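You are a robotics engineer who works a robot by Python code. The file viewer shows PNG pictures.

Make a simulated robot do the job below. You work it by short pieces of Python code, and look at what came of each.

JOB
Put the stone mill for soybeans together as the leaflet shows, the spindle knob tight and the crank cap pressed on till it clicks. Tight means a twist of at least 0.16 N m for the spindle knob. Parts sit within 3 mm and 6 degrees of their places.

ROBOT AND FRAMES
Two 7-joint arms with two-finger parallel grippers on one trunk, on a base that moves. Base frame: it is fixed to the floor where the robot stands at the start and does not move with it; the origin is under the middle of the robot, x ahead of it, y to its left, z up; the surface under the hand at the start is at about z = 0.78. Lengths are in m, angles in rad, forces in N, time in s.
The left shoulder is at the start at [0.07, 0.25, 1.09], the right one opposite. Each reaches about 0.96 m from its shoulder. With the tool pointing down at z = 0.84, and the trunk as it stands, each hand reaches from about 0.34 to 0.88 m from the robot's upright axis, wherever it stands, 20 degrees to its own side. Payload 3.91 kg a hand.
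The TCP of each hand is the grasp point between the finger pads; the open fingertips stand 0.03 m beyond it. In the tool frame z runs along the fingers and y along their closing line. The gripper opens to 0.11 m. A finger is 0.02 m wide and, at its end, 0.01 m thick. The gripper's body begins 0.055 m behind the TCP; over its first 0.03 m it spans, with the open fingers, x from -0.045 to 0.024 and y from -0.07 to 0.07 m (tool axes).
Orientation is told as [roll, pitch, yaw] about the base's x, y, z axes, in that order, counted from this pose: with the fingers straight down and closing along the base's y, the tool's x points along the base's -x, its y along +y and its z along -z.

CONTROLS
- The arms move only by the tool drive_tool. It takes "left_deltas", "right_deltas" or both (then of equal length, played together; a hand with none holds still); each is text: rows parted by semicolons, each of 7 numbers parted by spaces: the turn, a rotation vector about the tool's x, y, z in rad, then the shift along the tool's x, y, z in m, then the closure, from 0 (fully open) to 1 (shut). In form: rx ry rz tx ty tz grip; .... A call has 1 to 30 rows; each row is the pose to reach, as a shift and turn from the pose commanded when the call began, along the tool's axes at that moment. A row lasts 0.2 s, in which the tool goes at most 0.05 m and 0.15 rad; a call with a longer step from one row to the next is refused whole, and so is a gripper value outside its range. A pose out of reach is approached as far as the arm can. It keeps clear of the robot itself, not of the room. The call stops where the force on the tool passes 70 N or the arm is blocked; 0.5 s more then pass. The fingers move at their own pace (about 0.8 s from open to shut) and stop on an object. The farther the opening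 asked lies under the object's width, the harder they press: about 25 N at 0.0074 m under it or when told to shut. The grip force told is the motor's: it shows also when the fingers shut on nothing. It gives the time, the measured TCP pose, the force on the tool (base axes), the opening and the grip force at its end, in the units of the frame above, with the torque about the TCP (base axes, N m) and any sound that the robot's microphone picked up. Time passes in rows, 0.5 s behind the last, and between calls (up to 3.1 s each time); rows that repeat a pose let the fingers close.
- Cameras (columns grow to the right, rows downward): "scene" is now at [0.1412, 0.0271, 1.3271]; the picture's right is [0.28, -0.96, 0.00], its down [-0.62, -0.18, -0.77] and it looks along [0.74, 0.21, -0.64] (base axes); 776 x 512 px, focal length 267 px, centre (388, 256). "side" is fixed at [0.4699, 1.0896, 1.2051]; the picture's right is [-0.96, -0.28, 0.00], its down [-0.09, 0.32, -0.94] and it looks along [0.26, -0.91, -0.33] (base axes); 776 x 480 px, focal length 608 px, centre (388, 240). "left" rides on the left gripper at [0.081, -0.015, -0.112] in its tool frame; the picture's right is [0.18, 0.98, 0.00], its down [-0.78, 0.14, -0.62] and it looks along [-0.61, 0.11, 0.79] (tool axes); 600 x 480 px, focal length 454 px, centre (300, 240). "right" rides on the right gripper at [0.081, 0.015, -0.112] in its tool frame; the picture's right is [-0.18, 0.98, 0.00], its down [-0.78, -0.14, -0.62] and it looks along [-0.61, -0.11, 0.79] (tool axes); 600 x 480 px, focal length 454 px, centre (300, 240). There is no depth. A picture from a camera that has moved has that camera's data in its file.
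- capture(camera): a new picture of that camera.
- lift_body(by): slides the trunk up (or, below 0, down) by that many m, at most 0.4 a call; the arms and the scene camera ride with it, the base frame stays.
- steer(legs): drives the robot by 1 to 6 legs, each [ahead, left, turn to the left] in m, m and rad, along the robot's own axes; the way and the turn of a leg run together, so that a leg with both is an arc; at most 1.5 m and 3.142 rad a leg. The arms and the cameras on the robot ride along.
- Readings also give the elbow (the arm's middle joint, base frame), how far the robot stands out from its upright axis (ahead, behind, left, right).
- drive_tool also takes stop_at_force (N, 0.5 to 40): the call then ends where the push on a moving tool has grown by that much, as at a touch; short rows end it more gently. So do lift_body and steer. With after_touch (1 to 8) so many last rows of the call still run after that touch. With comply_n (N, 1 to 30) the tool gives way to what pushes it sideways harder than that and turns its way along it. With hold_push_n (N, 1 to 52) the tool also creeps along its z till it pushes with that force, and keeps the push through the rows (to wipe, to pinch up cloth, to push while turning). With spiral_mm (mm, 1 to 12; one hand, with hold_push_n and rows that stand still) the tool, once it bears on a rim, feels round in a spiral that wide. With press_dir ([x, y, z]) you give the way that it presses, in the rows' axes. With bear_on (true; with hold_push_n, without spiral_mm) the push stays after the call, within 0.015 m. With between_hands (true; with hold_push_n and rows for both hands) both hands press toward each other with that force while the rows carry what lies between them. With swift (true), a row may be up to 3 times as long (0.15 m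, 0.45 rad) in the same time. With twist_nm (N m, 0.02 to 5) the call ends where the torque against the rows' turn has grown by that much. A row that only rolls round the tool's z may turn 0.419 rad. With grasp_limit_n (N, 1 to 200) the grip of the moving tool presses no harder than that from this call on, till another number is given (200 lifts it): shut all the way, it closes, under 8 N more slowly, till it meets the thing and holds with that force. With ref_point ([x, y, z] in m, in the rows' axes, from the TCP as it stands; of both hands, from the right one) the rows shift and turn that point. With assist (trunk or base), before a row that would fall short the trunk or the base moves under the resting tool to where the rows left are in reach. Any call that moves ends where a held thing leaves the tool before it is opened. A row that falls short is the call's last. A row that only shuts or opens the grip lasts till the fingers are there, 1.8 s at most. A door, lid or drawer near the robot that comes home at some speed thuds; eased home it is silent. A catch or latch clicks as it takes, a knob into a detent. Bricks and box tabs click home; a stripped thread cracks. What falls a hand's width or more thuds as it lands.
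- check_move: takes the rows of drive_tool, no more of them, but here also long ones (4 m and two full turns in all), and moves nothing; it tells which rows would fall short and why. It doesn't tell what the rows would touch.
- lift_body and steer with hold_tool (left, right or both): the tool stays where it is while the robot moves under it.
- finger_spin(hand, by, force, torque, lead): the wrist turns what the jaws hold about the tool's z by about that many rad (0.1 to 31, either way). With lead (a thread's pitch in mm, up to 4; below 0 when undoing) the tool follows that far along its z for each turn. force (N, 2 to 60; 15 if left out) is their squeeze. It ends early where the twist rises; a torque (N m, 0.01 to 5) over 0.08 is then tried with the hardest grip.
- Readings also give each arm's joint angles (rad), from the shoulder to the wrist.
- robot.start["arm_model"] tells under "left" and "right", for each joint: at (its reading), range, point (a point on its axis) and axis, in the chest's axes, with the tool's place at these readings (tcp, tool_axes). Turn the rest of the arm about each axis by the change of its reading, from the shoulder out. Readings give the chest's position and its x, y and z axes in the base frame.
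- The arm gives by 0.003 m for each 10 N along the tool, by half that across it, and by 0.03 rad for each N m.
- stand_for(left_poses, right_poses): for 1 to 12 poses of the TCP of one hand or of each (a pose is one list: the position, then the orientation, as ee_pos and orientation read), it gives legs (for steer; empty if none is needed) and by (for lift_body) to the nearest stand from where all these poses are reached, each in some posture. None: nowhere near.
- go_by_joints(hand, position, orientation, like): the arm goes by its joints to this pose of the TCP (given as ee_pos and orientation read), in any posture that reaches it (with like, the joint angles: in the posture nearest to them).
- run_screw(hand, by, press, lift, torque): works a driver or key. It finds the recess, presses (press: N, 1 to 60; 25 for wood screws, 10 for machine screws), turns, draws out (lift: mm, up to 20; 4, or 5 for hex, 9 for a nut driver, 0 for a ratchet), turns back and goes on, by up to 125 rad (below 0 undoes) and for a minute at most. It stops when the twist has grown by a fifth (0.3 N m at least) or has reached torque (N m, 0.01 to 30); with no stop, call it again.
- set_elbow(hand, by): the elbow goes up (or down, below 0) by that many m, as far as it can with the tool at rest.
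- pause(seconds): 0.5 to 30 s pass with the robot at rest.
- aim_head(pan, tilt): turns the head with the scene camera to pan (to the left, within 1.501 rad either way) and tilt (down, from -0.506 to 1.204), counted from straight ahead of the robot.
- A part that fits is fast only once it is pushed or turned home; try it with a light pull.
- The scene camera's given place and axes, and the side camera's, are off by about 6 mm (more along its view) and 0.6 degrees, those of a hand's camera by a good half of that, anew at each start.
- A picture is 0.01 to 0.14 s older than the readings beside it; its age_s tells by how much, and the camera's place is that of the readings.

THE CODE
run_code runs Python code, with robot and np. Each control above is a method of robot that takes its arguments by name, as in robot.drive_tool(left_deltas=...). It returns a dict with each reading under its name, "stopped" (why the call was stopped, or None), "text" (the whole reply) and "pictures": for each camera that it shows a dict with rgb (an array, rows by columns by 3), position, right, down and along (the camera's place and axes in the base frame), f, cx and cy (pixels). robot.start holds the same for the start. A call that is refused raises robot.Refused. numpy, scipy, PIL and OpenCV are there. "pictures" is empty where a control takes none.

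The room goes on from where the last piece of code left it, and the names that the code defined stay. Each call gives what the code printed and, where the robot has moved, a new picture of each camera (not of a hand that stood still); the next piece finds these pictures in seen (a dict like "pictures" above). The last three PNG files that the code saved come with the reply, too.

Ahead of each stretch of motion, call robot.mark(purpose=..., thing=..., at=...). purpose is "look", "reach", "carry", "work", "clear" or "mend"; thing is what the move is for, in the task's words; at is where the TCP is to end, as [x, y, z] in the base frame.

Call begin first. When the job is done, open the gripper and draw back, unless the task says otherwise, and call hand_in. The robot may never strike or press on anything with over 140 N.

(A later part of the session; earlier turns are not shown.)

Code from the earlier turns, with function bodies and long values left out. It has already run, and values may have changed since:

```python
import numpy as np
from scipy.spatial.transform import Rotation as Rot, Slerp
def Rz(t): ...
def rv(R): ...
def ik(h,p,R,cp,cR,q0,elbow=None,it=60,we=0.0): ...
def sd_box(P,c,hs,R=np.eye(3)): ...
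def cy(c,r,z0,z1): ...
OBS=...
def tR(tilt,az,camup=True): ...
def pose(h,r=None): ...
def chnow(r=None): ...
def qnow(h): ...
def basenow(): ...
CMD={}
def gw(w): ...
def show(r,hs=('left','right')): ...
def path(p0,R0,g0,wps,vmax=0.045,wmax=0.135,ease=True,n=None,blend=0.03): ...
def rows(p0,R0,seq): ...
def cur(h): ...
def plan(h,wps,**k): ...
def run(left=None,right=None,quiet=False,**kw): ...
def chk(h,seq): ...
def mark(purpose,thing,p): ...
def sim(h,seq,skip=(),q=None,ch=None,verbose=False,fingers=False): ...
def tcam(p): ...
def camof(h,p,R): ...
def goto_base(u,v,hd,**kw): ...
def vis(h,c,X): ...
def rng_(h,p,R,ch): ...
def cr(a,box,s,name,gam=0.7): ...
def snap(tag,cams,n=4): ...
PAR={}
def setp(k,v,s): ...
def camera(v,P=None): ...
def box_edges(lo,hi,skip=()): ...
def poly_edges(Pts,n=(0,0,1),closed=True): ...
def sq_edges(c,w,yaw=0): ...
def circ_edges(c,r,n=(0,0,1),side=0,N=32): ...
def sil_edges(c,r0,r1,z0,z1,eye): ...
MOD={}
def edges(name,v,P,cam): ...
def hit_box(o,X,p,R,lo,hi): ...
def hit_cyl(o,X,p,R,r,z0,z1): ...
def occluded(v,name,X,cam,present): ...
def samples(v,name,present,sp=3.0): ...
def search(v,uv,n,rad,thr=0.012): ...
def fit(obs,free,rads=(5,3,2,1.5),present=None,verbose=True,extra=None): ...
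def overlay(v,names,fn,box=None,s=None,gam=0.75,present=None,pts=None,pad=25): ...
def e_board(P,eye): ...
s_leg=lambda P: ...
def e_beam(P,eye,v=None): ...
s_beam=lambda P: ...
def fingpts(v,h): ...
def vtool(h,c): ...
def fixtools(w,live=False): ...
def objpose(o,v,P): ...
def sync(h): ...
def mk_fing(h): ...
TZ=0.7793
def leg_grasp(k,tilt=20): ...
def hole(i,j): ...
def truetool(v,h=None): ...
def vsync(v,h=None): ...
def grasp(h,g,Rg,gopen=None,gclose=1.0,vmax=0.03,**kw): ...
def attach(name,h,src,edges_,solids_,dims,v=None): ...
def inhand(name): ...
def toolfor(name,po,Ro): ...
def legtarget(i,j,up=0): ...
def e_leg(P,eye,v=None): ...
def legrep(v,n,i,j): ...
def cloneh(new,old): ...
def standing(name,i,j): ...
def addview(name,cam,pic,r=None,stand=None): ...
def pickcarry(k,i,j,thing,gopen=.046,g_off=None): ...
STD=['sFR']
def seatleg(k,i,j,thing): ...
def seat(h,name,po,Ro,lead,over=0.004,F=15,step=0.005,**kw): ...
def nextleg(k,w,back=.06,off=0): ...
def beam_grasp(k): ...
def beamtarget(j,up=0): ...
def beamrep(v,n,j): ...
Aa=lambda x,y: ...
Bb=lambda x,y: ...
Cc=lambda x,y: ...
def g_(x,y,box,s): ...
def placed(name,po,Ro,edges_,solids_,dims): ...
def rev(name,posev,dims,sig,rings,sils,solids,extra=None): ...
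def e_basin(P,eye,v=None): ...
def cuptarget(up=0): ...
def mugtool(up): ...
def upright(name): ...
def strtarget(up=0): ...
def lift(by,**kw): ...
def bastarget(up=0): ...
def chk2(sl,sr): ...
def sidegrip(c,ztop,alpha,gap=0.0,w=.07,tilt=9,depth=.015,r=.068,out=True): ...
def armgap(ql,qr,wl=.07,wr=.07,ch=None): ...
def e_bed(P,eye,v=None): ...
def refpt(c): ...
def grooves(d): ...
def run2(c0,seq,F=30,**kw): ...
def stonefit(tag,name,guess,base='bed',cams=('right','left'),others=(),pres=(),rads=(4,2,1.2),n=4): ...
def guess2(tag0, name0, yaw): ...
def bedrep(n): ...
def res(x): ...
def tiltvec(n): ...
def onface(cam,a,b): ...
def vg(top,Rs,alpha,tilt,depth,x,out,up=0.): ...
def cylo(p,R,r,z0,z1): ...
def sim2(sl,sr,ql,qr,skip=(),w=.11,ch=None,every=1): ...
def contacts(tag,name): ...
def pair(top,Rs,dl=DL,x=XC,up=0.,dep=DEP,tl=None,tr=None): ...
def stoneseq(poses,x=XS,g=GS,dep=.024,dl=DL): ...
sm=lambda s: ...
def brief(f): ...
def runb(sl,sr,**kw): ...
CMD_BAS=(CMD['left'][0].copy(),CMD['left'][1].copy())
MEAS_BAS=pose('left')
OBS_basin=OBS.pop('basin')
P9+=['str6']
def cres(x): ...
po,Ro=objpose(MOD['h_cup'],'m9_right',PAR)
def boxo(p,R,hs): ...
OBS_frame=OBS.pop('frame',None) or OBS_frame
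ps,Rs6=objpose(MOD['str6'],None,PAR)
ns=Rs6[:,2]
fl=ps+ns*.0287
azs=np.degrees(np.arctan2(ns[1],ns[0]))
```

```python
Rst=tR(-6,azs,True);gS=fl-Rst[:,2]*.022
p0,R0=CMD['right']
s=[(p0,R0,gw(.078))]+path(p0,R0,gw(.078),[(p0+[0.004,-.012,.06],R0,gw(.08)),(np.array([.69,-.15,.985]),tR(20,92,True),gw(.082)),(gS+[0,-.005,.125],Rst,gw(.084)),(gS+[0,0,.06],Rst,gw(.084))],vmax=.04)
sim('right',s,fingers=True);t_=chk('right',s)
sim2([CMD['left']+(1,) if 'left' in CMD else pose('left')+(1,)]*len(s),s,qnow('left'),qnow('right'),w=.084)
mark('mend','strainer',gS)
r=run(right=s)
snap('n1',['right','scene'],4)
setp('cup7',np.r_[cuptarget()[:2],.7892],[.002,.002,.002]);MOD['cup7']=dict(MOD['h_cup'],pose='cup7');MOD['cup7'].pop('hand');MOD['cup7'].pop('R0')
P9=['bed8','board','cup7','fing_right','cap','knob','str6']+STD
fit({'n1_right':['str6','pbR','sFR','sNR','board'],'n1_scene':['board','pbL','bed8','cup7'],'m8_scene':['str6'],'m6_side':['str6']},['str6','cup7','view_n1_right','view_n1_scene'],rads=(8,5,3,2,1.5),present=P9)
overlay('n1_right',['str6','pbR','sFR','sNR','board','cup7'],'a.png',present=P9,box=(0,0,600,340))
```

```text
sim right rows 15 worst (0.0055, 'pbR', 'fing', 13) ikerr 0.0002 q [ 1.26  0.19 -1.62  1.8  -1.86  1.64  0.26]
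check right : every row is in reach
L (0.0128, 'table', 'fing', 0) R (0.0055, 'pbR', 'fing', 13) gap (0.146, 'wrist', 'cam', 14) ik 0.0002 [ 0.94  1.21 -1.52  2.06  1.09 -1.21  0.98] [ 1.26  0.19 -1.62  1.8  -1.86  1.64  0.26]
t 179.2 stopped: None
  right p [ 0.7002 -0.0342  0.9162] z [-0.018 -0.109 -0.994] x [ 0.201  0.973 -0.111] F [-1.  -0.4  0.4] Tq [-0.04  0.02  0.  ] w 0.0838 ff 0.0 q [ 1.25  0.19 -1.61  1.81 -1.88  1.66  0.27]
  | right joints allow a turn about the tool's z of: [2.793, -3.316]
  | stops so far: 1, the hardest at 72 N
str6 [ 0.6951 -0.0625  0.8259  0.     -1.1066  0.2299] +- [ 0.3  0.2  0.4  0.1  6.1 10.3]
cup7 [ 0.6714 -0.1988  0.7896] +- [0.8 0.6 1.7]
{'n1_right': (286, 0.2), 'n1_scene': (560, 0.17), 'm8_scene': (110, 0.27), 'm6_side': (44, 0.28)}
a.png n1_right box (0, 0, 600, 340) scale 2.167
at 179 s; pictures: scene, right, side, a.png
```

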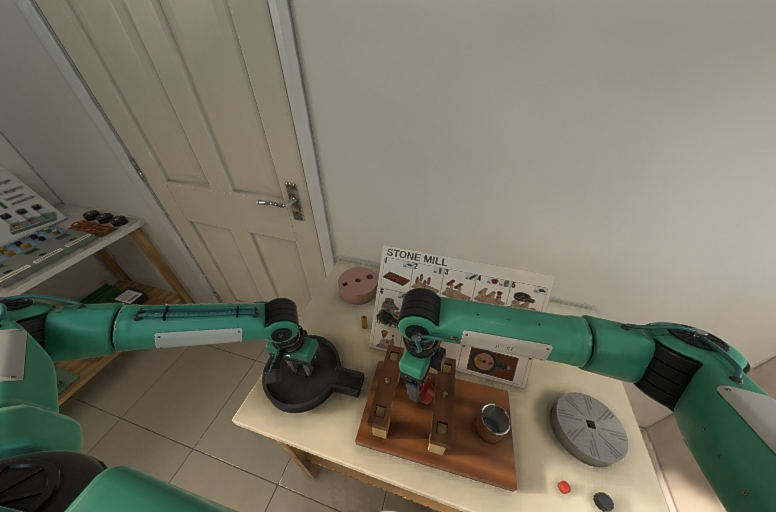

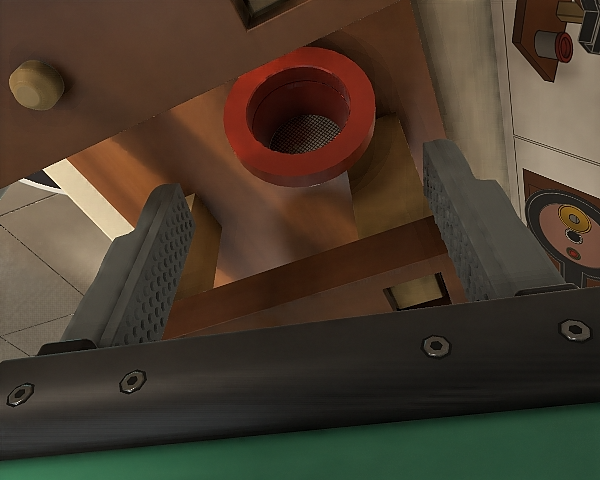

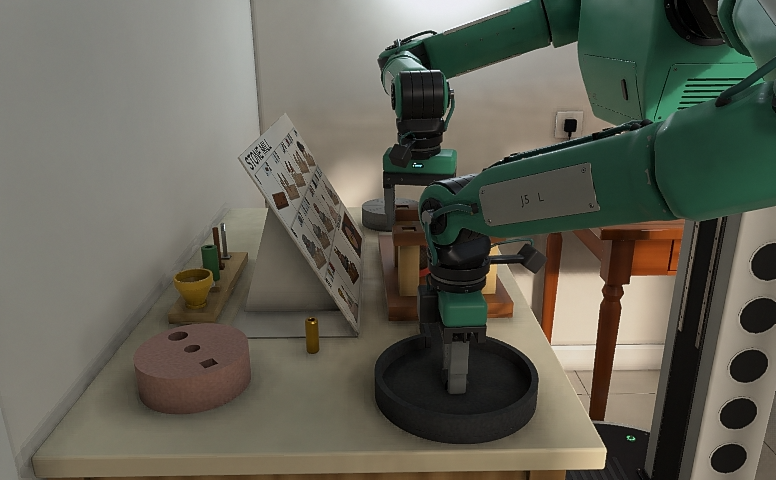

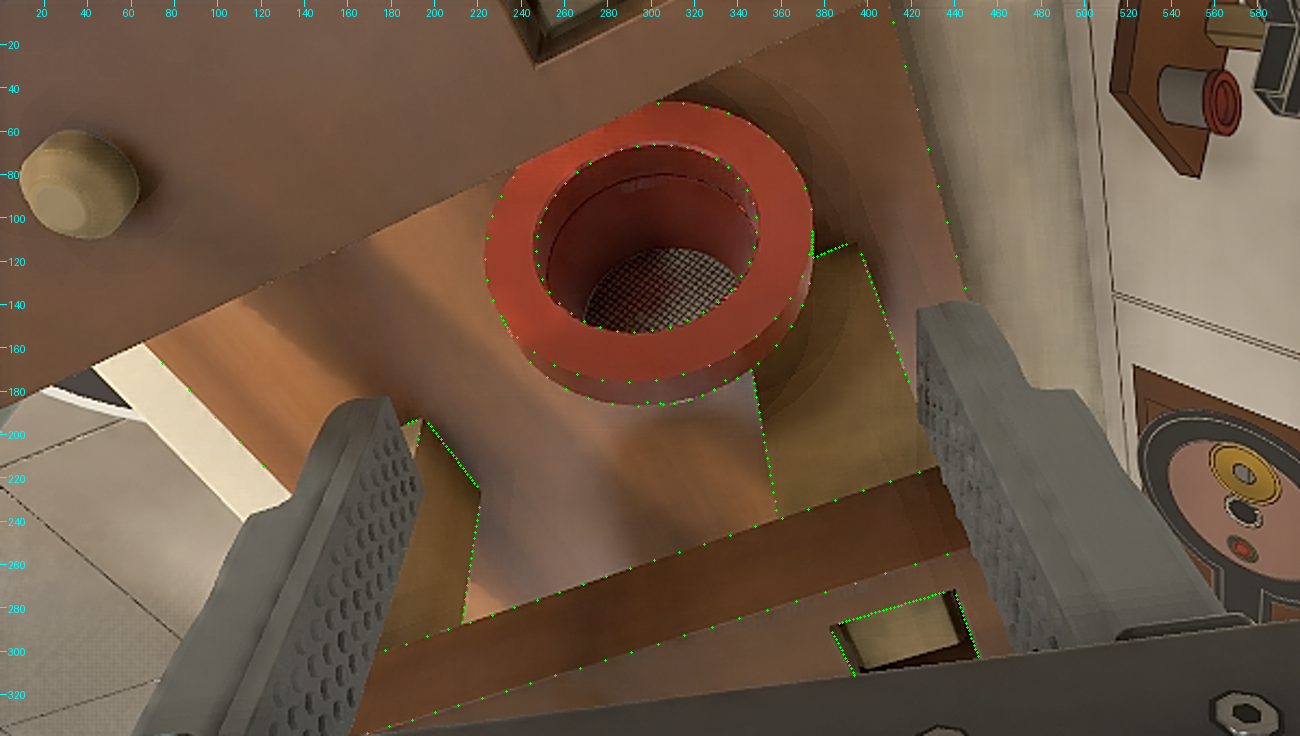

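```python
vsync('n1_right')
ps,Rs6=objpose(MOD['str6'],None,PAR);ns=Rs6[:,2];fl=ps+ns*.0287;azs=np.degrees(np.arctan2(ns[1],ns[0]))
Rst=tR(-6,azs,True);gS=fl-Rst[:,2]*.022;g=gw(.059)
s=plan('right',[(gS,Rst,gw(.078))],vmax=.025)+[(gS,Rst,gw(.078)),(gS,Rst,g)]
sim('right',s,fingers=True)
Dup=Rz(np.radians(100-azs))@Rot.from_rotvec(-np.r_[PAR['str6'][4:6],0]).as_matrix();RF=Dup@Rst
hov=np.r_[PAR['cup7'][:2]*.5+cuptarget()[:2]*.5,.7892+.075+.006];pF=hov+Dup@(gS-ps)
mid=Rot.from_rotvec(rv(RF@Rst.T)*.25).as_matrix()@Rst;mid2=Rot.from_rotvec(rv(RF@Rst.T)*.85).as_matrix()@Rst
s2=path(gS,Rst,g,[(gS+[0,.002,.015],Rst,g),(gS+[0,.017,.04],Rst,g),(gS+[0,.017,.11],Rst,g),(np.array([.695,-.06,1.0]),mid,g),(np.array([.678,-.19,.985]),mid2,g),(pF+[0,0,.02],RF,g),(pF,RF,g)],vmax=.035,blend=.015)
ang=np.linspace(0,6.28,30);SP=np.vstack([np.c_[r_*np.cos(ang),r_*np.sin(ang),0*ang+z_] for r_,z_ in((.0197,0),(.0254,.023),(.0322,.024),(.0322,.0336))]);SPt=(ps+SP@Rs6.T-gS)@Rst
for a,b,_ in s2:
    P_=a+SPt@b.T;print(a,min((round(float(OBS[k](P_).min()),4),k) for k in OBS))
sim('right',s+s2,fingers=True);t_=chk('right',s+s2)
```

```text
vsync right [-0.4739 -0.1831 -3.1601] [-0.0058 -0.0019 -0.0017]
sim right rows 7 worst (0.0072, 'pbL', 'body', 4) ikerr 0.0002 q [ 1.18  0.18 -1.67  1.74 -1.96  1.57  0.23]
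[ 0.7008 -0.0329  0.8705] (0.0008, 'sFR')
[ 0.7008 -0.0237  0.8908] (0.0091, 'sFR')
[ 0.7008 -0.0178  0.9217] (0.0122, 'pbR')
[ 0.7008 -0.0178  0.9541] (0.0154, 'pbL')
[ 0.6996 -0.0269  0.9765] (0.0244, 'pbR')
[ 0.6971 -0.0447  0.9892] (0.0256, 'pbR')
[ 0.6945 -0.0636  0.9985] (0.0284, 'pegpbR')
[ 0.6916 -0.0862  0.997 ] (0.021, 'pegpbR')
[ 0.6886 -0.109   0.9943] (0.0204, 'pegpbR')
[ 0.6856 -0.1319  0.9917] (0.0285, 'pbR')
[ 0.6826 -0.1548  0.9891] (0.0375, 'pbR')
[ 0.6796 -0.1777  0.9864] (0.0511, 'pbR')
[ 0.6772 -0.1966  0.9715] (0.0561, 'pbR')
[ 0.6756 -0.2107  0.9424] (0.0363, 'cup')
[ 0.6749 -0.2165  0.921 ] (0.0164, 'cup')
[ 0.6749 -0.2166  0.9103] (0.0057, 'cup')
sim right rows 23 worst (0.0072, 'pbL', 'body', 4) ikerr 0.0002 q [ 0.67  1.02 -1.16  2.01 -1.16  0.84 -1.27]
check right : every row is in reach
at 179 s; pictures: scene, side
```

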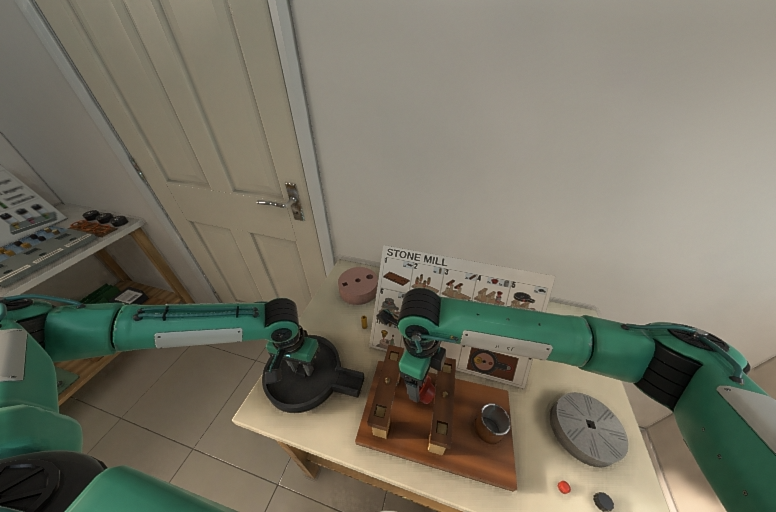

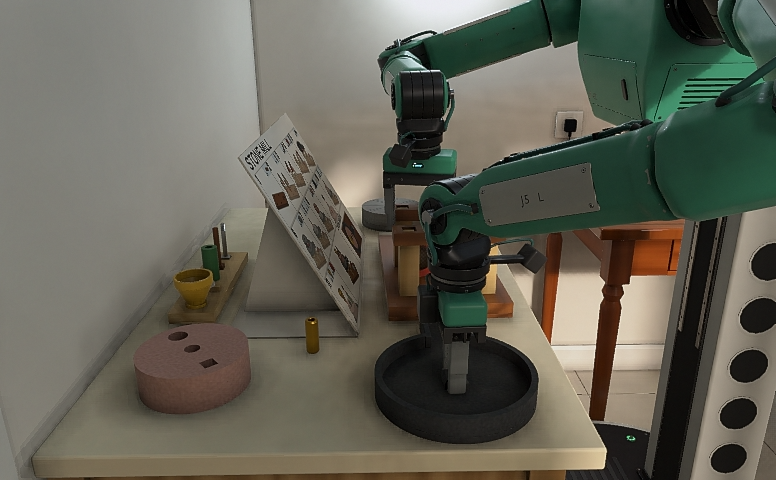

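```python
s2[0]=(s2[0][0]+[0,.002,0],)+s2[0][1:]
r=run(right=s,stop_at_force=None) if False else run(right=s)
if not r['stopped'] and .060<r['right_grip_width']<.067:
    CMD['right']=(gS,Rst);attach('h_st','right',(ps,Rs6),MOD['strainer']['edges'],MOD['strainer']['solids'],MOD['strainer']['dims'])
    mark('mend','strainer',pF)
    r=run(right=s2)
    snap('n2',['right','scene'],4)
    P9=['bed8','board','cup7','fing_right','cap','knob','h_st']+STD
    fit({'n2_right':['h_st','sFR','sNR','pbR','board','cup7'],'n2_scene':['board','pbL','pbR','bed8'],'n1_scene':['cup7']},['h_st','cup7','view_n2_right','view_n2_scene'],rads=(8,5,3,2,1.5),present=P9)
    overlay('n2_right',['h_st','pbR','sFR','sNR','board','cup7'],'a.png',present=P9,box=(60,0,560,340))
    po,Ro=objpose(MOD['h_st'],'n2_right',PAR);print(po-PAR['cup7'],Ro[:,2],PAR['view_n2_right'])
```

```text
t 181.4 stopped: None
  right p [ 0.701  -0.0326  0.8597] z [-0.017 -0.099 -0.995] x [ 0.201  0.974 -0.101] F [ 0.6 -0.6 -0.2] Tq [-0.    0.03  0.01] w 0.0623 ff 10.3 q [ 1.18  0.18 -1.67  1.75 -1.96  1.57  0.24]
  | right joints allow a turn about the tool's z of: [2.967, -3.316]
  | stops so far: 1, the hardest at 72 N
t 185.0 stopped: None
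  right p [ 0.6757 -0.2154  0.9098] z [-0.151  0.841 -0.519] x [-0.094  0.511  0.855] F [ 0.5 -0.1  0. ] Tq [0.   0.   0.02] w 0.0623 ff 10.1 q [ 0.65  1.02 -1.13  2.02 -1.18  0.85 -1.26]
  | right joints allow a turn about the tool's z of: [5.411, -1.745]
  | stops so far: 1, the hardest at 72 N
h_st [-0.0243 -0.0001  0.0377  0.0072  0.0098 -0.    ] +- [ 0.1  0.3  0.4  7.6  8.5 20. ]
cup7 [ 0.6712 -0.1985  0.7904] +- [0.2 0.2 0.6]
{'n2_right': (385, 0.21), 'n2_scene': (457, 0.17), 'n1_scene': (80, 0.21)}
a.png n2_right box (60, 0, 560, 340) scale 2.600
[-0.0002  0.0001  0.0789] [ 0.01   -0.0034  0.9999] [ 0.      0.0021  0.0014  0.0003  0.0023 -0.0022]
at 185 s; pictures: scene, right, side, a.png
```

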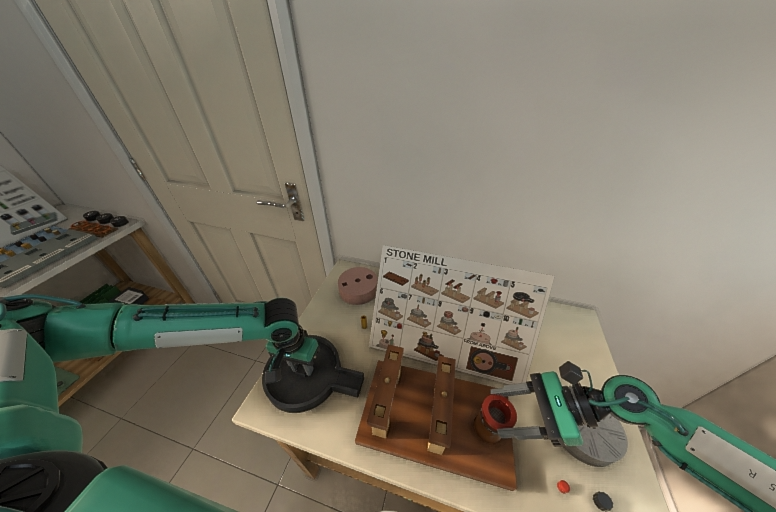

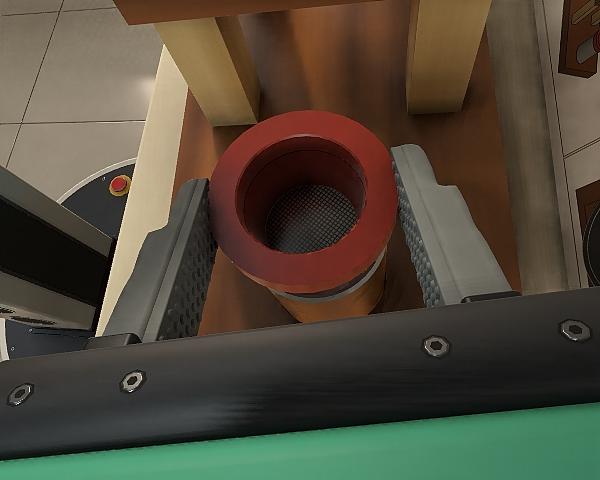

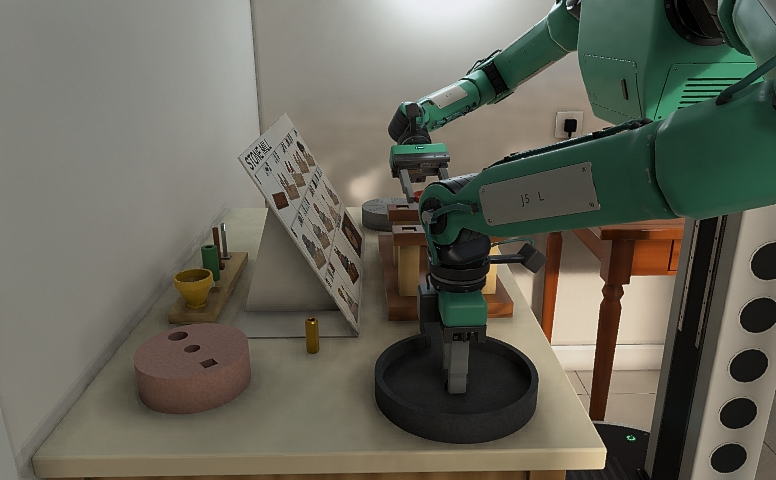

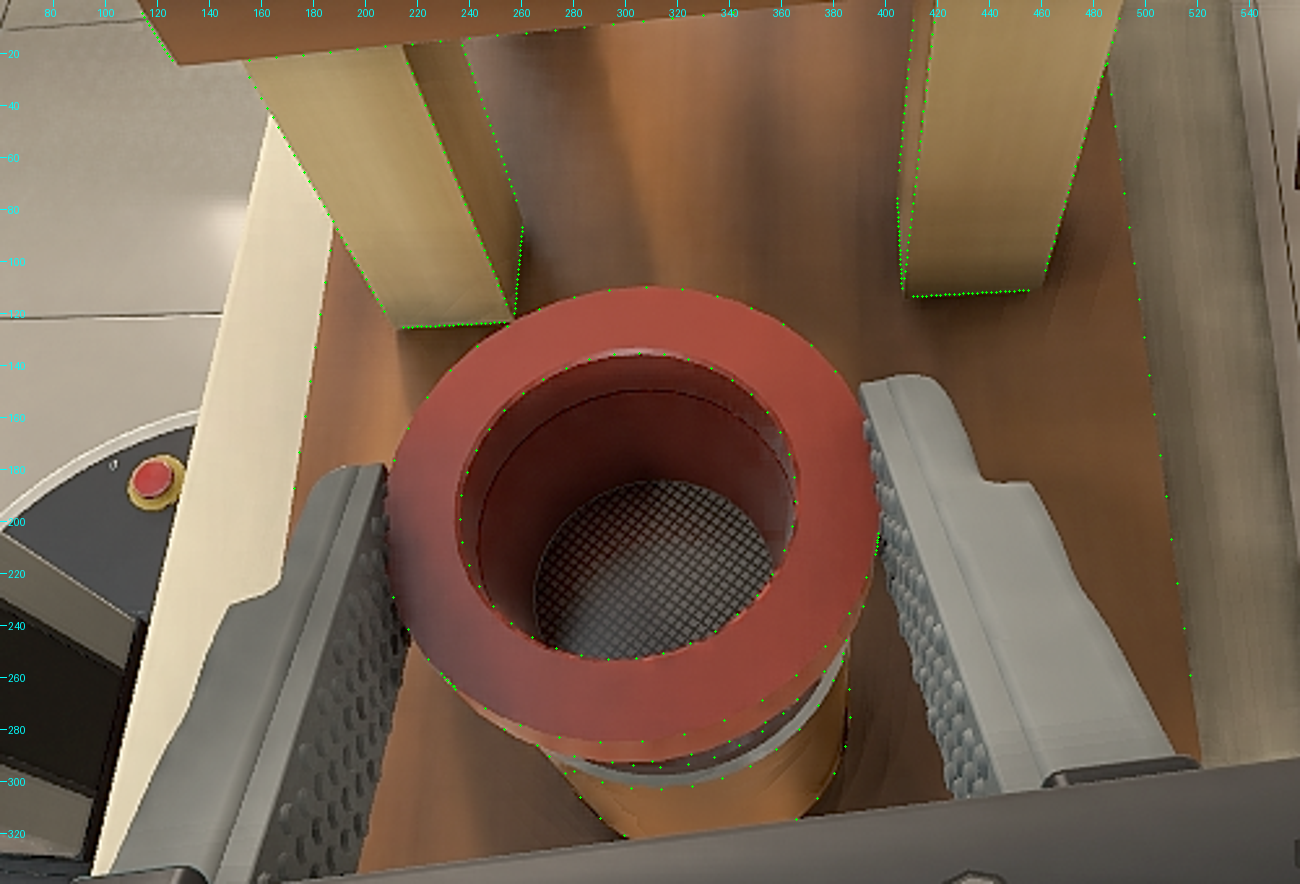

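```python
vsync('n2_right')
r=seat('right','h_st',np.r_[PAR['cup7'][:2],.7895+.075-.0238],upright('h_st'),lead=.022,over=.0015,F=3.5,step=.006)
snap('n3',['right'],3)
cloneh('h_st2','h_st');P9[P9.index('h_st')]='h_st2'
fit({'n3_right':['h_st2','sFR','sNR','pbR','board']},['h_st2','view_n3_right'],rads=(5,3,2,1.5),present=P9)
po,Ro=objpose(MOD['h_st2'],'n3_right',PAR);print(po,Ro[:,2])
```

```text
vsync right [-0.3328 -0.2266 -0.9537] [ 0.0004 -0.0024  0.0057]
t 186.7 stopped: None
  right p [ 0.6763 -0.2143  0.8817] z [-0.151  0.842 -0.517] x [-0.102  0.507  0.856] F [-0.9  0.2  2.1] Tq [ 0.12 -0.01  0.02] w 0.0623 ff 9.8 q [ 0.61  0.99 -1.14  1.97 -1.18  0.84 -1.33]
  | right joints allow a turn about the tool's z of: [5.411, -1.745]
  | stops so far: 1, the hardest at 72 N
  off seat mm [0.6032 1.8921 1.8144] deg [ 0.3813  0.3052 -0.0883]
h_st2 [-0.0242 -0.0002  0.0375  0.0051  0.0116 -0.    ] +- [ 0.2  0.3  0.5  7.9  9.2 30. ]
{'n3_right': (300, 0.2)}
[ 0.6713 -0.1975  0.8412] [ 0.003  -0.0032  1.    ]
at 187 s; pictures: scene, right, side
```

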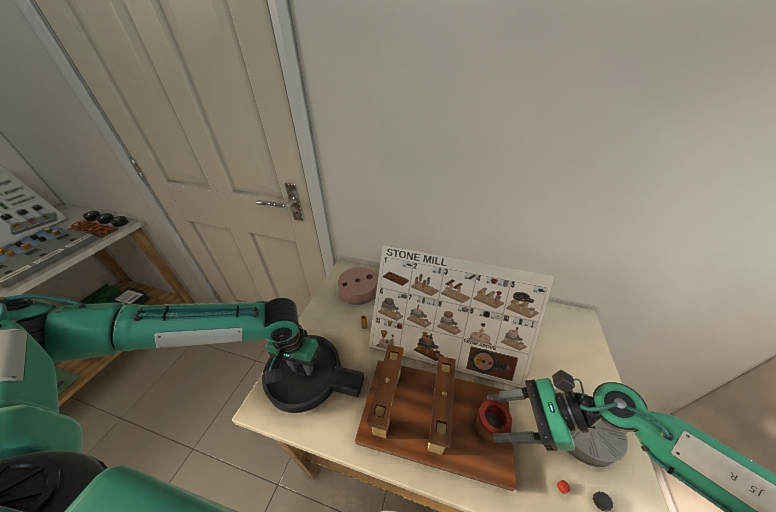

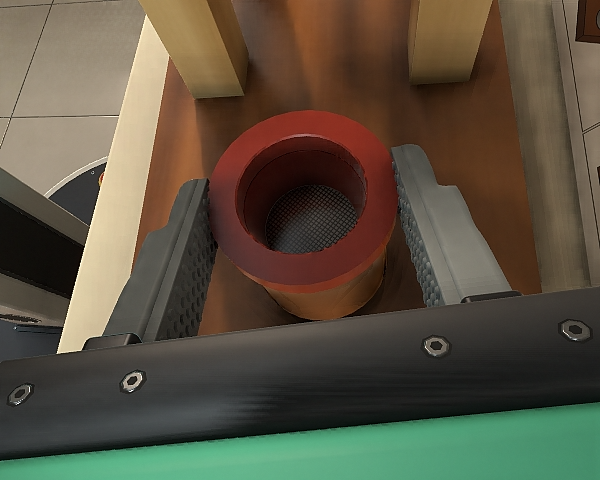

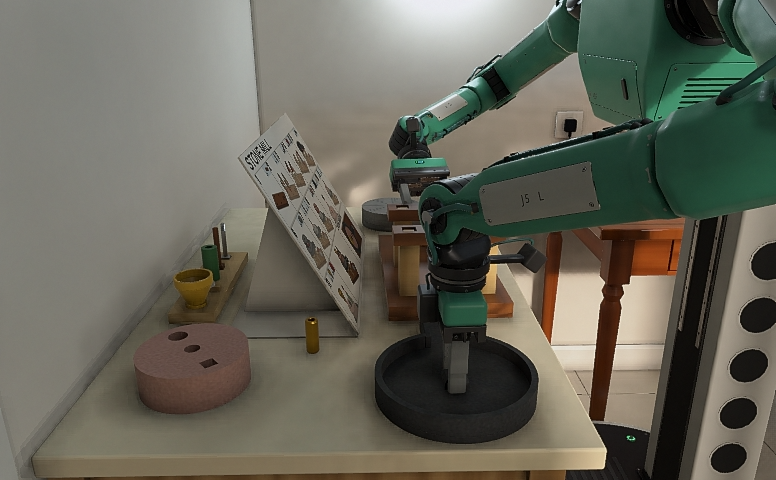

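```python
OBS['cup']=cy(cuptarget()[:2],.0325,.789,.875);OBS['basin']=OBS_basin
p8=PAR['bed8'][:3].copy();top8=p8+[0,0,.04];OBS['bed']=cy(p8[:2],.068,TZ,TZ+.04)
seatB=np.r_[PAR['bas_w_n'][:2],.926];topM=seatB+[0,0,.04];dyaw=PAR['board'][3]-PAR['bed8'][3]
ql0=np.array([1.09,-0.19,-1.66,1.26,1.06,-1.1,0.14]);qr0=np.array([0.97,1.21,-1.46,1.74,-1.5,1.05,-1.34])
for dl in(-10,0,11,20):
    print('DL',dl)
    L,Rr=pair(top8,np.eye(3),dl=dl,x=.046,dep=.018,tl=20,tr=22);sim2([L],[Rr],ql0,qr0,skip=('bed','table'))
    ps_=[(top8+[0,0,z],np.eye(3)) for z in np.linspace(0,.185,5)]+[(top8+[0,0,.185]+(topM+[0,0,.04]-top8-[0,0,.185])*f_,np.eye(3)) for f_ in np.linspace(0,1,8)]+[(topM,Rz(dyaw))]
    TL=TR=19;a,b=stoneseq(ps_,.039,dep=.018,dl=dl);TL=TR=22
    sim2(a[:-1],b[:-1],ql0,qr0,skip=('bed','table'));ql_,qr_=sim2(a,b,ql0,qr0,skip=('bed','table','basin'))
```

```text
DL -10
L (0.0338, 'leaf', 'body', 0) R (0.0482, 'knob', 'fing', 0) gap (0.063, 'body', 'cam', 0) ik 0.0001 [ 1.11 -0.2  -1.64  1.14  1.29 -1.08 -0.41] [ 0.91  1.3  -1.46  1.82 -1.52  0.87 -1.02]
L (0.0366, 'basin', 'fing', 8) R (0.0375, 'basin', 'fing', 12) gap (0.039, 'body', 'cam', 0) ik 0.0 [ 1.29  0.83 -1.42  2.25  1.5  -1.33 -0.36] [ 1.26  0.52 -1.42  2.25 -1.89  1.41  0.3 ]
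L (0.0295, 'pbL', 'fing', 13) R (0.0296, 'pbR', 'fing', 13) gap (0.039, 'body', 'cam', 0) ik 0.0 [ 1.23  0.83 -1.47  2.22  1.42 -1.28 -0.39] [ 1.19  0.53 -1.48  2.23 -1.98  1.37  0.28]
DL 0
L (0.0064, 'cup', 'cam', 0) R (0.0603, 'knob', 'fing', 0) gap (0.063, 'body', 'cam', 0) ik 0.0 [ 1.1  -0.18 -1.65  1.22  1.18 -1.07 -0.14] [ 0.94  1.26 -1.45  1.75 -1.47  0.96 -1.22]
L (0.011, 'cup', 'cam', 0) R (0.0375, 'basin', 'fing', 12) gap (0.039, 'body', 'cam', 0) ik 0.0 [ 1.28  0.85 -1.42  2.31  1.42 -1.32 -0.14] [ 1.27  0.53 -1.43  2.2  -1.81  1.38  0.07]
L (0.011, 'cup', 'cam', 0) R (0.0296, 'pbR', 'fing', 13) gap (0.039, 'body', 'cam', 0) ik 0.0 [ 1.21  0.84 -1.47  2.28  1.33 -1.27 -0.17] [ 1.21  0.54 -1.48  2.18 -1.89  1.34  0.05]
DL 11
L (0.0034, 'cup', 'cam', 0) R (0.0751, 'knob', 'fing', 0) gap (0.063, 'body', 'cam', 0) ik 0.0001 [ 1.08 -0.17 -1.66  1.28  1.06 -1.09  0.14] [ 0.97  1.2  -1.45  1.68 -1.43  1.06 -1.43]
L (0.0061, 'cup', 'cam', 0) R (0.0375, 'basin', 'fing', 12) gap (0.039, 'body', 'cam', 0) ik 0.0001 [ 1.25  0.85 -1.4   2.37  1.33 -1.34  0.12] [ 1.29  0.52 -1.43  2.13 -1.72  1.37 -0.18]
L (0.0061, 'cup', 'cam', 0) R (0.0296, 'pbR', 'fing', 13) gap (0.039, 'body', 'cam', 0) ik 0.0001 [ 1.18  0.85 -1.46  2.34  1.23 -1.29  0.09] [ 1.23  0.53 -1.48  2.11 -1.8   1.32 -0.2 ]
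DL 20
L (0.0034, 'cup', 'cam', 0) R (0.0876, 'knob', 'fing', 0) gap (0.063, 'body', 'cam', 0) ik 0.0 [ 1.07 -0.18 -1.67  1.32  0.97 -1.12  0.36] [ 0.99  1.16 -1.45  1.62 -1.42  1.14 -1.58]
L (0.0061, 'cup', 'cam', 0) R (0.0373, 'basin', 'fing', 11) gap (0.039, 'body', 'cam', 0) ik 0.0001 [ 1.23  0.83 -1.4   2.41  1.25 -1.37  0.33] [ 1.3   0.51 -1.43  2.08 -1.65  1.38 -0.38]
L (0.0061, 'cup', 'cam', 0) R (0.0296, 'pbR', 'fing', 13) gap (0.039, 'body', 'cam', 0) ik 0.0001 [ 1.16  0.84 -1.45  2.39  1.15 -1.32  0.3 ] [ 1.25  0.51 -1.48  2.06 -1.73  1.33 -0.4 ]
at 187 s; pictures: none, as the robot has not moved
```

```python
DL=-10;vsync('n3_right')
Lp,Rp=pair(top8,np.eye(3),dl=DL,x=.056,up=.06,dep=.019)
p0,R0=CMD['right'];pl,Rl=CMD['left'];print(pl,pose('left')[0])
pb,Rb0=CMD_BAS
sl=[(pl,Rl,1)]+path(pl,Rl,1,[(np.array([.675,.27,.955]),Rl,1),(np.array([.672,.20,.987]),Rl,1),(pb+[0,.02,.029],Rb0,1),(pb+[0,0,.020],Rb0,1)],vmax=.03,blend=.035)
sr=[(p0,R0,gw(.085))]+path(p0,R0,gw(.085),[(p0+[.006,-.05,.035],R0,gw(.09)),(np.array([.72,-.42,.925]),Rp[1],0),(Rp[0],Rp[1],0)],n=13)
sr+=[sr[-1]]*(len(sl)-len(sr))
OB=OBS.pop('basin');sim2(sl,sr,qnow('left'),qnow('right'),skip=('table','cup'));OBS['basin']=OB
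sim('right',sr,fingers=True,skip=('basin',));chk2(sl,sr)
for a in sl:print(a[0])
```

```text
vsync right [-0.3671 -0.9376 -1.4914] [-0.0008 -0.0032  0.0031]
[0.675  0.27   0.8228] [0.677  0.2717 0.8254]
L (0.0235, 'pegpbR', 'fing', 17) R (0.0411, 'bed', 'fing', 13) gap (0.33, 'fing', 'cam', 17) ik 0.0002 [ 1.21  0.49 -1.44  2.16  1.29 -1.71  1.68] [ 0.76  1.37 -1.16  1.9  -1.51  1.02 -1.  ]
sim right rows 18 worst (0.0094, 'cup', 'fing', 1) ikerr 0.0002 q [ 0.76  1.37 -1.16  1.9  -1.51  1.02 -1.  ]
check2: every row is in reach
[0.675  0.27   0.8228]
[0.675  0.27   0.8324]
[0.675  0.27   0.8528]
[0.675 0.27  0.882]
[0.675  0.27   0.9111]
[0.6748 0.2662 0.9379]
[0.6743 0.2531 0.9585]
[0.6733 0.2304 0.973 ]
[0.6722 0.2031 0.9818]
[0.6711 0.175  0.9863]
[0.67   0.146  0.9869]
[0.669  0.1169 0.9868]
[0.6679 0.0877 0.9867]
[0.6668 0.0586 0.9867]
[0.6658 0.0295 0.9866]
[0.6649 0.0008 0.9844]
[ 0.6644 -0.019   0.9814]
[ 0.6644 -0.0278  0.9775]
at 187 s; pictures: scene, side
```

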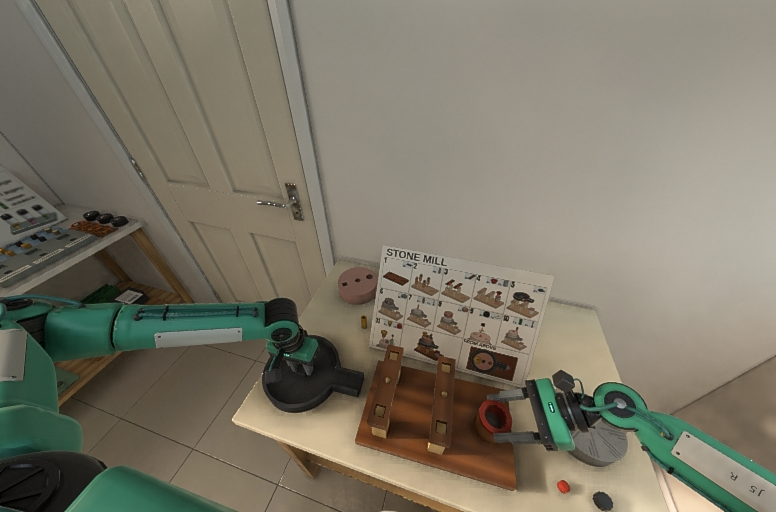

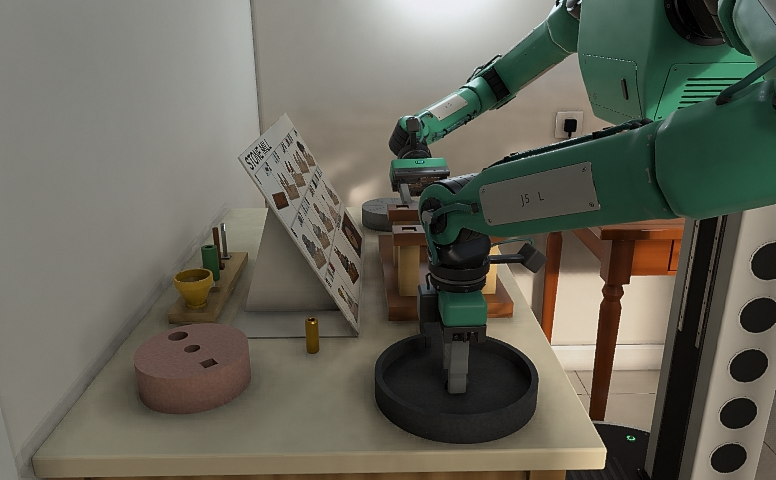

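```python
mark('mend','basin',pb)
r=run(left=sl,right=sr)
snap('n4',['left','scene','side','right'],4)
tp,tRm=truetool('m7_left','left');po,Ro=objpose(MOD['bas_w_n'],None,PAR)
keep=CMD['left'];CMD['left']=(tp,tRm);attach('h_b','left',(po,Ro),MOD['bas_w']['edges'],MOD['bas_w']['solids'],MOD['bas_w']['dims']);CMD['left']=keep
P9=['bed8','board','cup7','fing_right','fing_left','cap','knob','h_b','runner','bush','table']+STD
fit({'n4_left':['h_b'],'n4_scene':['h_b','board','bed8','table','sNL','sNR'],'n4_side':['h_b','board','pbL','sNL','sFL','runner','table']},['h_b','view_n4_left','view_n4_scene'],rads=(5,3,2,1.5),present=P9)
for v in('n4_left','n4_scene','n4_side'):
    po2,Ro2=objpose(MOD['h_b'],v,PAR);print(v,(po2-po)*1000,np.degrees(rv(Ro2@Ro.T)))
print(pose('left')[0]-MEAS_BAS[0])
overlay('n4_side',['h_b','board']+STD,'a.png',present=P9,box=(360,140,530,330))
```

```text
t 192.0 stopped: None
  left p [ 0.6661 -0.0233  0.9817] z [ 0.004 -0.008 -1.   ] x [-0.999 -0.046 -0.004] F [ -0.    0.3 -15.2] Tq [0.17 0.01 0.01] w 0.03 ff 25.0 q [ 1.22  0.51 -1.43  2.18  1.28 -1.71  1.68]
  right p [ 0.7247 -0.4848  0.8853] z [ 0.07   0.371 -0.926] x [0.161 0.912 0.377] F [ 0.5 -0.8 -0.2] Tq [0.02 0.04 0.  ] w 0.1074 ff 0.0 q [ 0.76  1.38 -1.16  1.91 -1.51  1.01 -1.  ]
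  | left joints allow a turn about the tool's z of: [4.712, -1.396]
  | right joints allow a turn about the tool's z of: [3.84, -1.92]
  | stops so far: 1, the hardest at 72 N
h_b [ 0.001  -0.0006  0.0442  0.0067  0.0158 -0.0061] +- [0.1 0.1 0.1 2.4 1.4 2.8]
{'n4_left': (135, 0.38), 'n4_scene': (633, 0.21), 'n4_side': (745, 0.19)}
n4_left [ 0.8441  3.0942 24.1691] [ 0.7061 -0.3294 -0.3406]
n4_scene [ 0.8643  3.1243 24.1266] [ 0.707  -0.3263 -0.3403]
n4_side [ 0.8643  3.1243 24.1266] [ 0.707  -0.3263 -0.3403]
[-0.0011  0.0028  0.0251]
a.png n4_side box (360, 140, 530, 330) scale 5.263
at 192 s; pictures: scene, right, left, side, a.png
```

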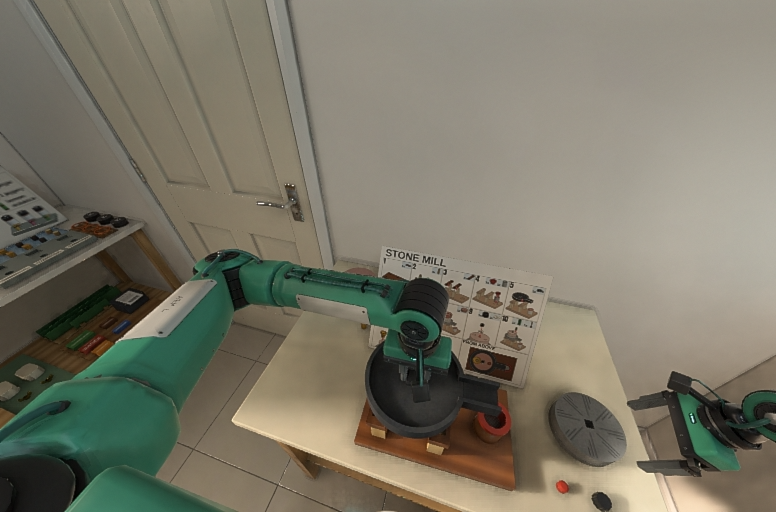

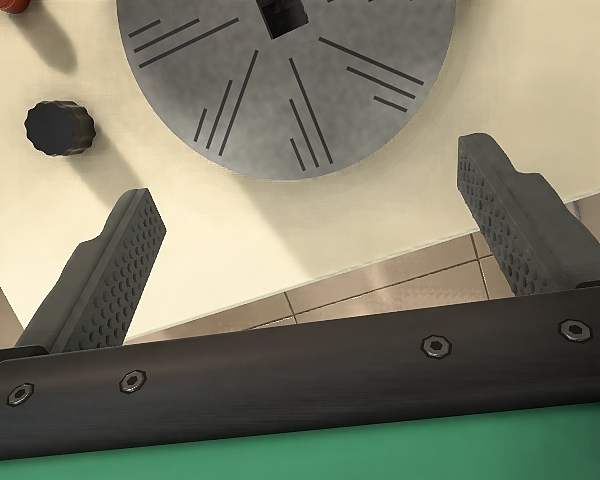

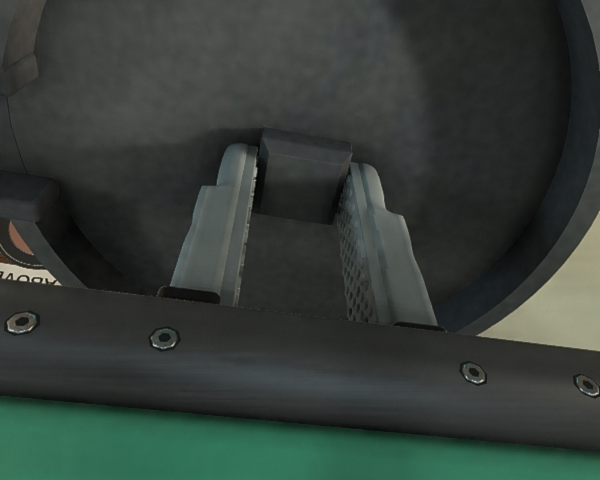

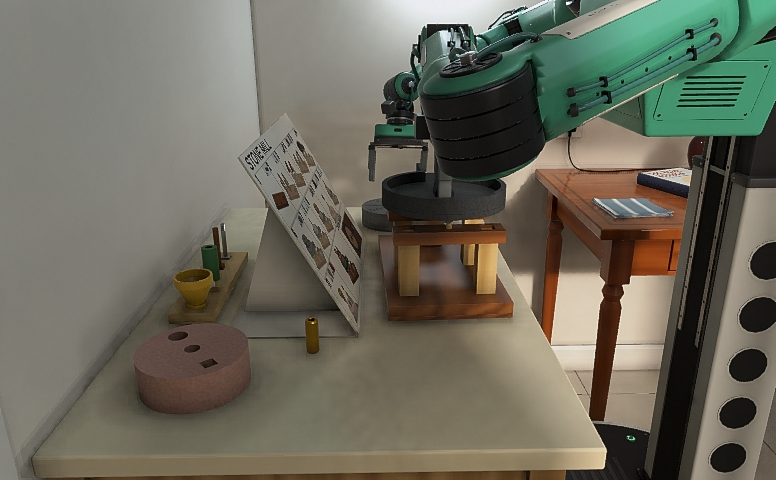

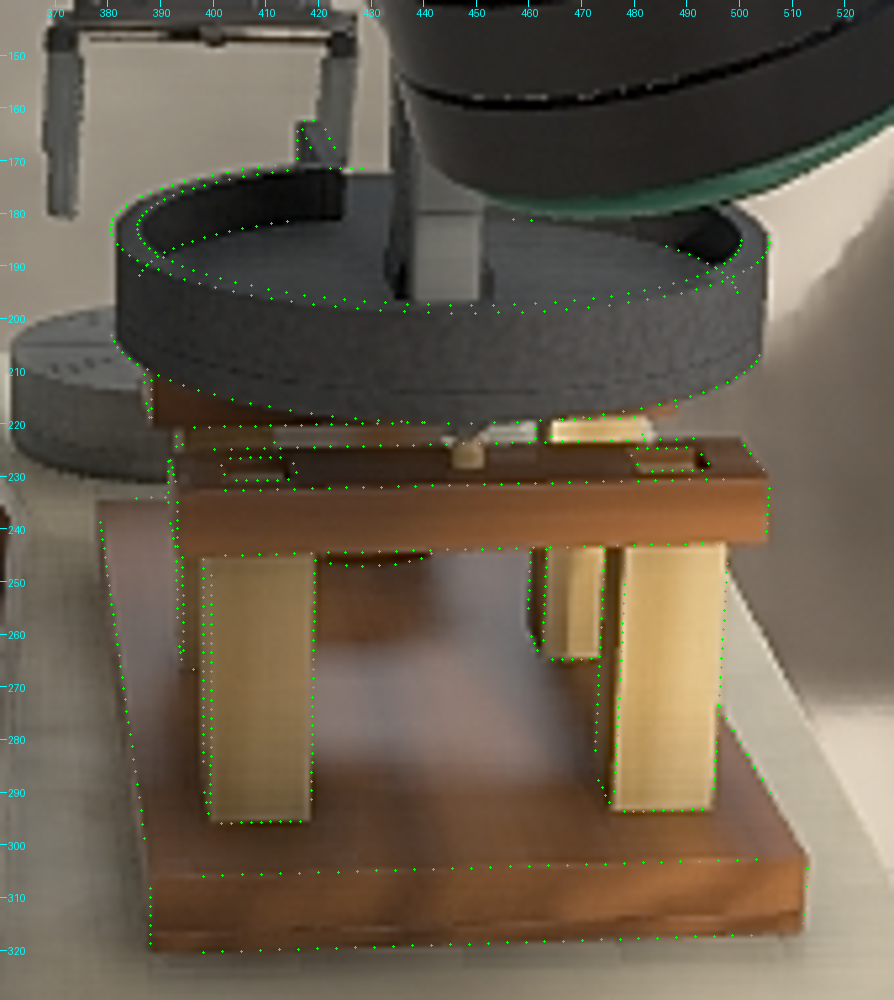

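```python
vsync('n4_left')
r=seat('left','h_b',np.r_[po[0]+.0002,po[1],.912],Ro,lead=.016,over=.005,F=14,step=.004)
print(pose('left')[0]-MEAS_BAS[0])
```

```text
vsync left [1.6144 2.9113 4.4473] [-0.0065 -0.0027  0.0011]
t 194.3 stopped: stopped in row 7 (left hand): the force on the tool changed by as much as was asked; the commanded pose now lies on the row's line, as far along as the tool got
  left p [ 0.6657 -0.0256  0.9578] z [-0.002 -0.019 -1.   ] x [-0.999 -0.054  0.003] F [  0.5  -1.1 -13. ] Tq [0.16 0.05 0.  ] w 0.03 ff 24.7 q [ 1.17  0.51 -1.46  2.17  1.23 -1.67  1.67]
  | left joints allow a turn about the tool's z of: [4.712, -1.396]
  | stops so far: 1, the hardest at 72 N
  | stopped in row 7 (left hand): the force on the tool changed by as much as was asked; the commanded pose now lies on the row's line, as far along as the tool got
  off seat mm [ 0.2534 -0.6961  1.1853] deg [ 0.0927 -0.174   0.2989]
[-0.0015  0.0006  0.0012]
at 194 s; pictures: scene, left, side
```

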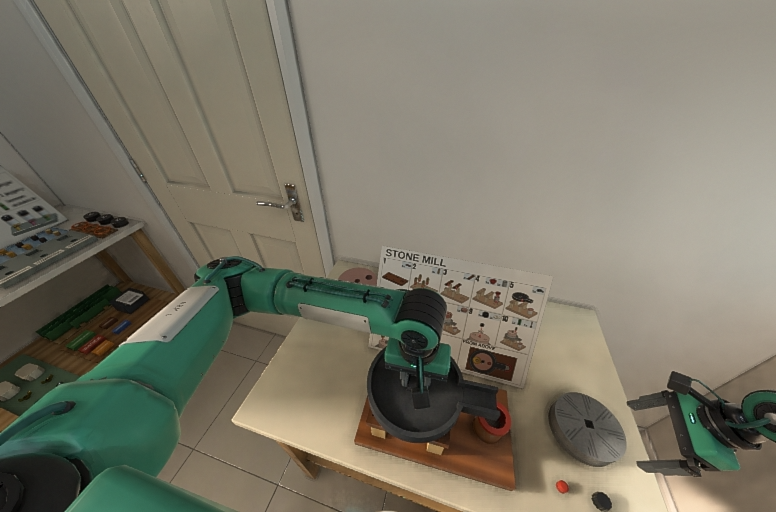

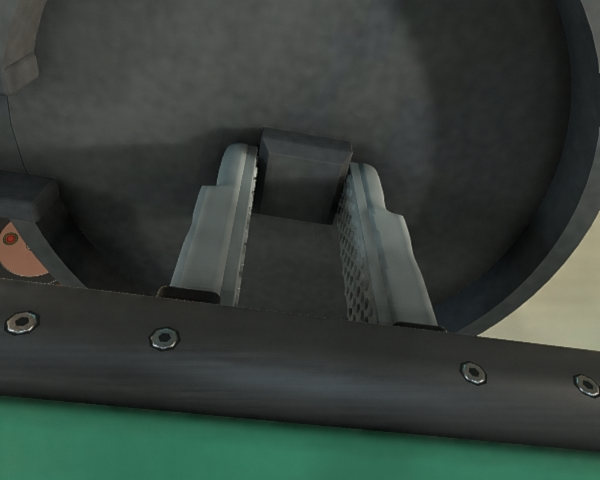

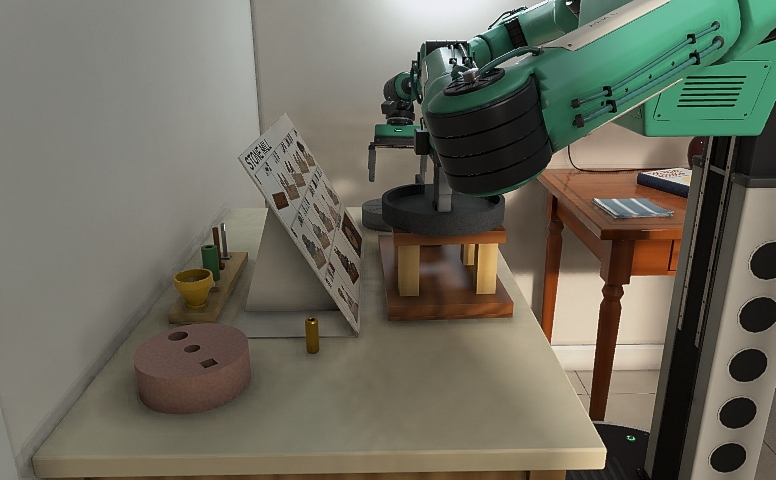

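```python
DEP=.0175
Lp,Rp=pair(top8,np.eye(3),dl=DL,x=.054,up=.055,dep=DEP,tl=20,tr=22);Lg,Rg_=pair(top8,np.eye(3),dl=DL,x=.0465,dep=DEP,tl=20,tr=22)
p0,R0=CMD['left']
sl=[(p0,R0,gw(.045))]+path(p0,R0,gw(.045),[(p0+[0,0,.05],R0,gw(.06)),(np.array([.70,-.17,1.02]),Rot.from_rotvec(rv(Lp[1]@R0.T)*.55).as_matrix()@R0,gw(.09)),(np.array([.745,-.33,.96]),Lp[1],0),(Lp[0],Lp[1],0),(Lg[0],Lg[1],0)],vmax=.04,blend=.025)
sr=plan('right',[(Rg_[0],Rg_[1],0)],n=5);sr=[CMD['right']+(0,)]*(len(sl)-5)+sr
print(len(sl));sim2(sl[3:],sr[3:],qnow('left'),qnow('right'),skip=('table',));chk2(sl,sr)
```

```text
22
L (0.004, 'bed', 'fing', 18) R (0.004, 'bed', 'fing', 18) gap (0.064, 'body', 'cam', 17) ik 0.0002 [ 1.09 -0.19 -1.62  1.15  1.26 -1.1  -0.41] [ 0.7   1.29 -1.21  1.82 -1.58  0.94 -1.01]
check2: every row is in reach
at 194 s; pictures: scene, side
```

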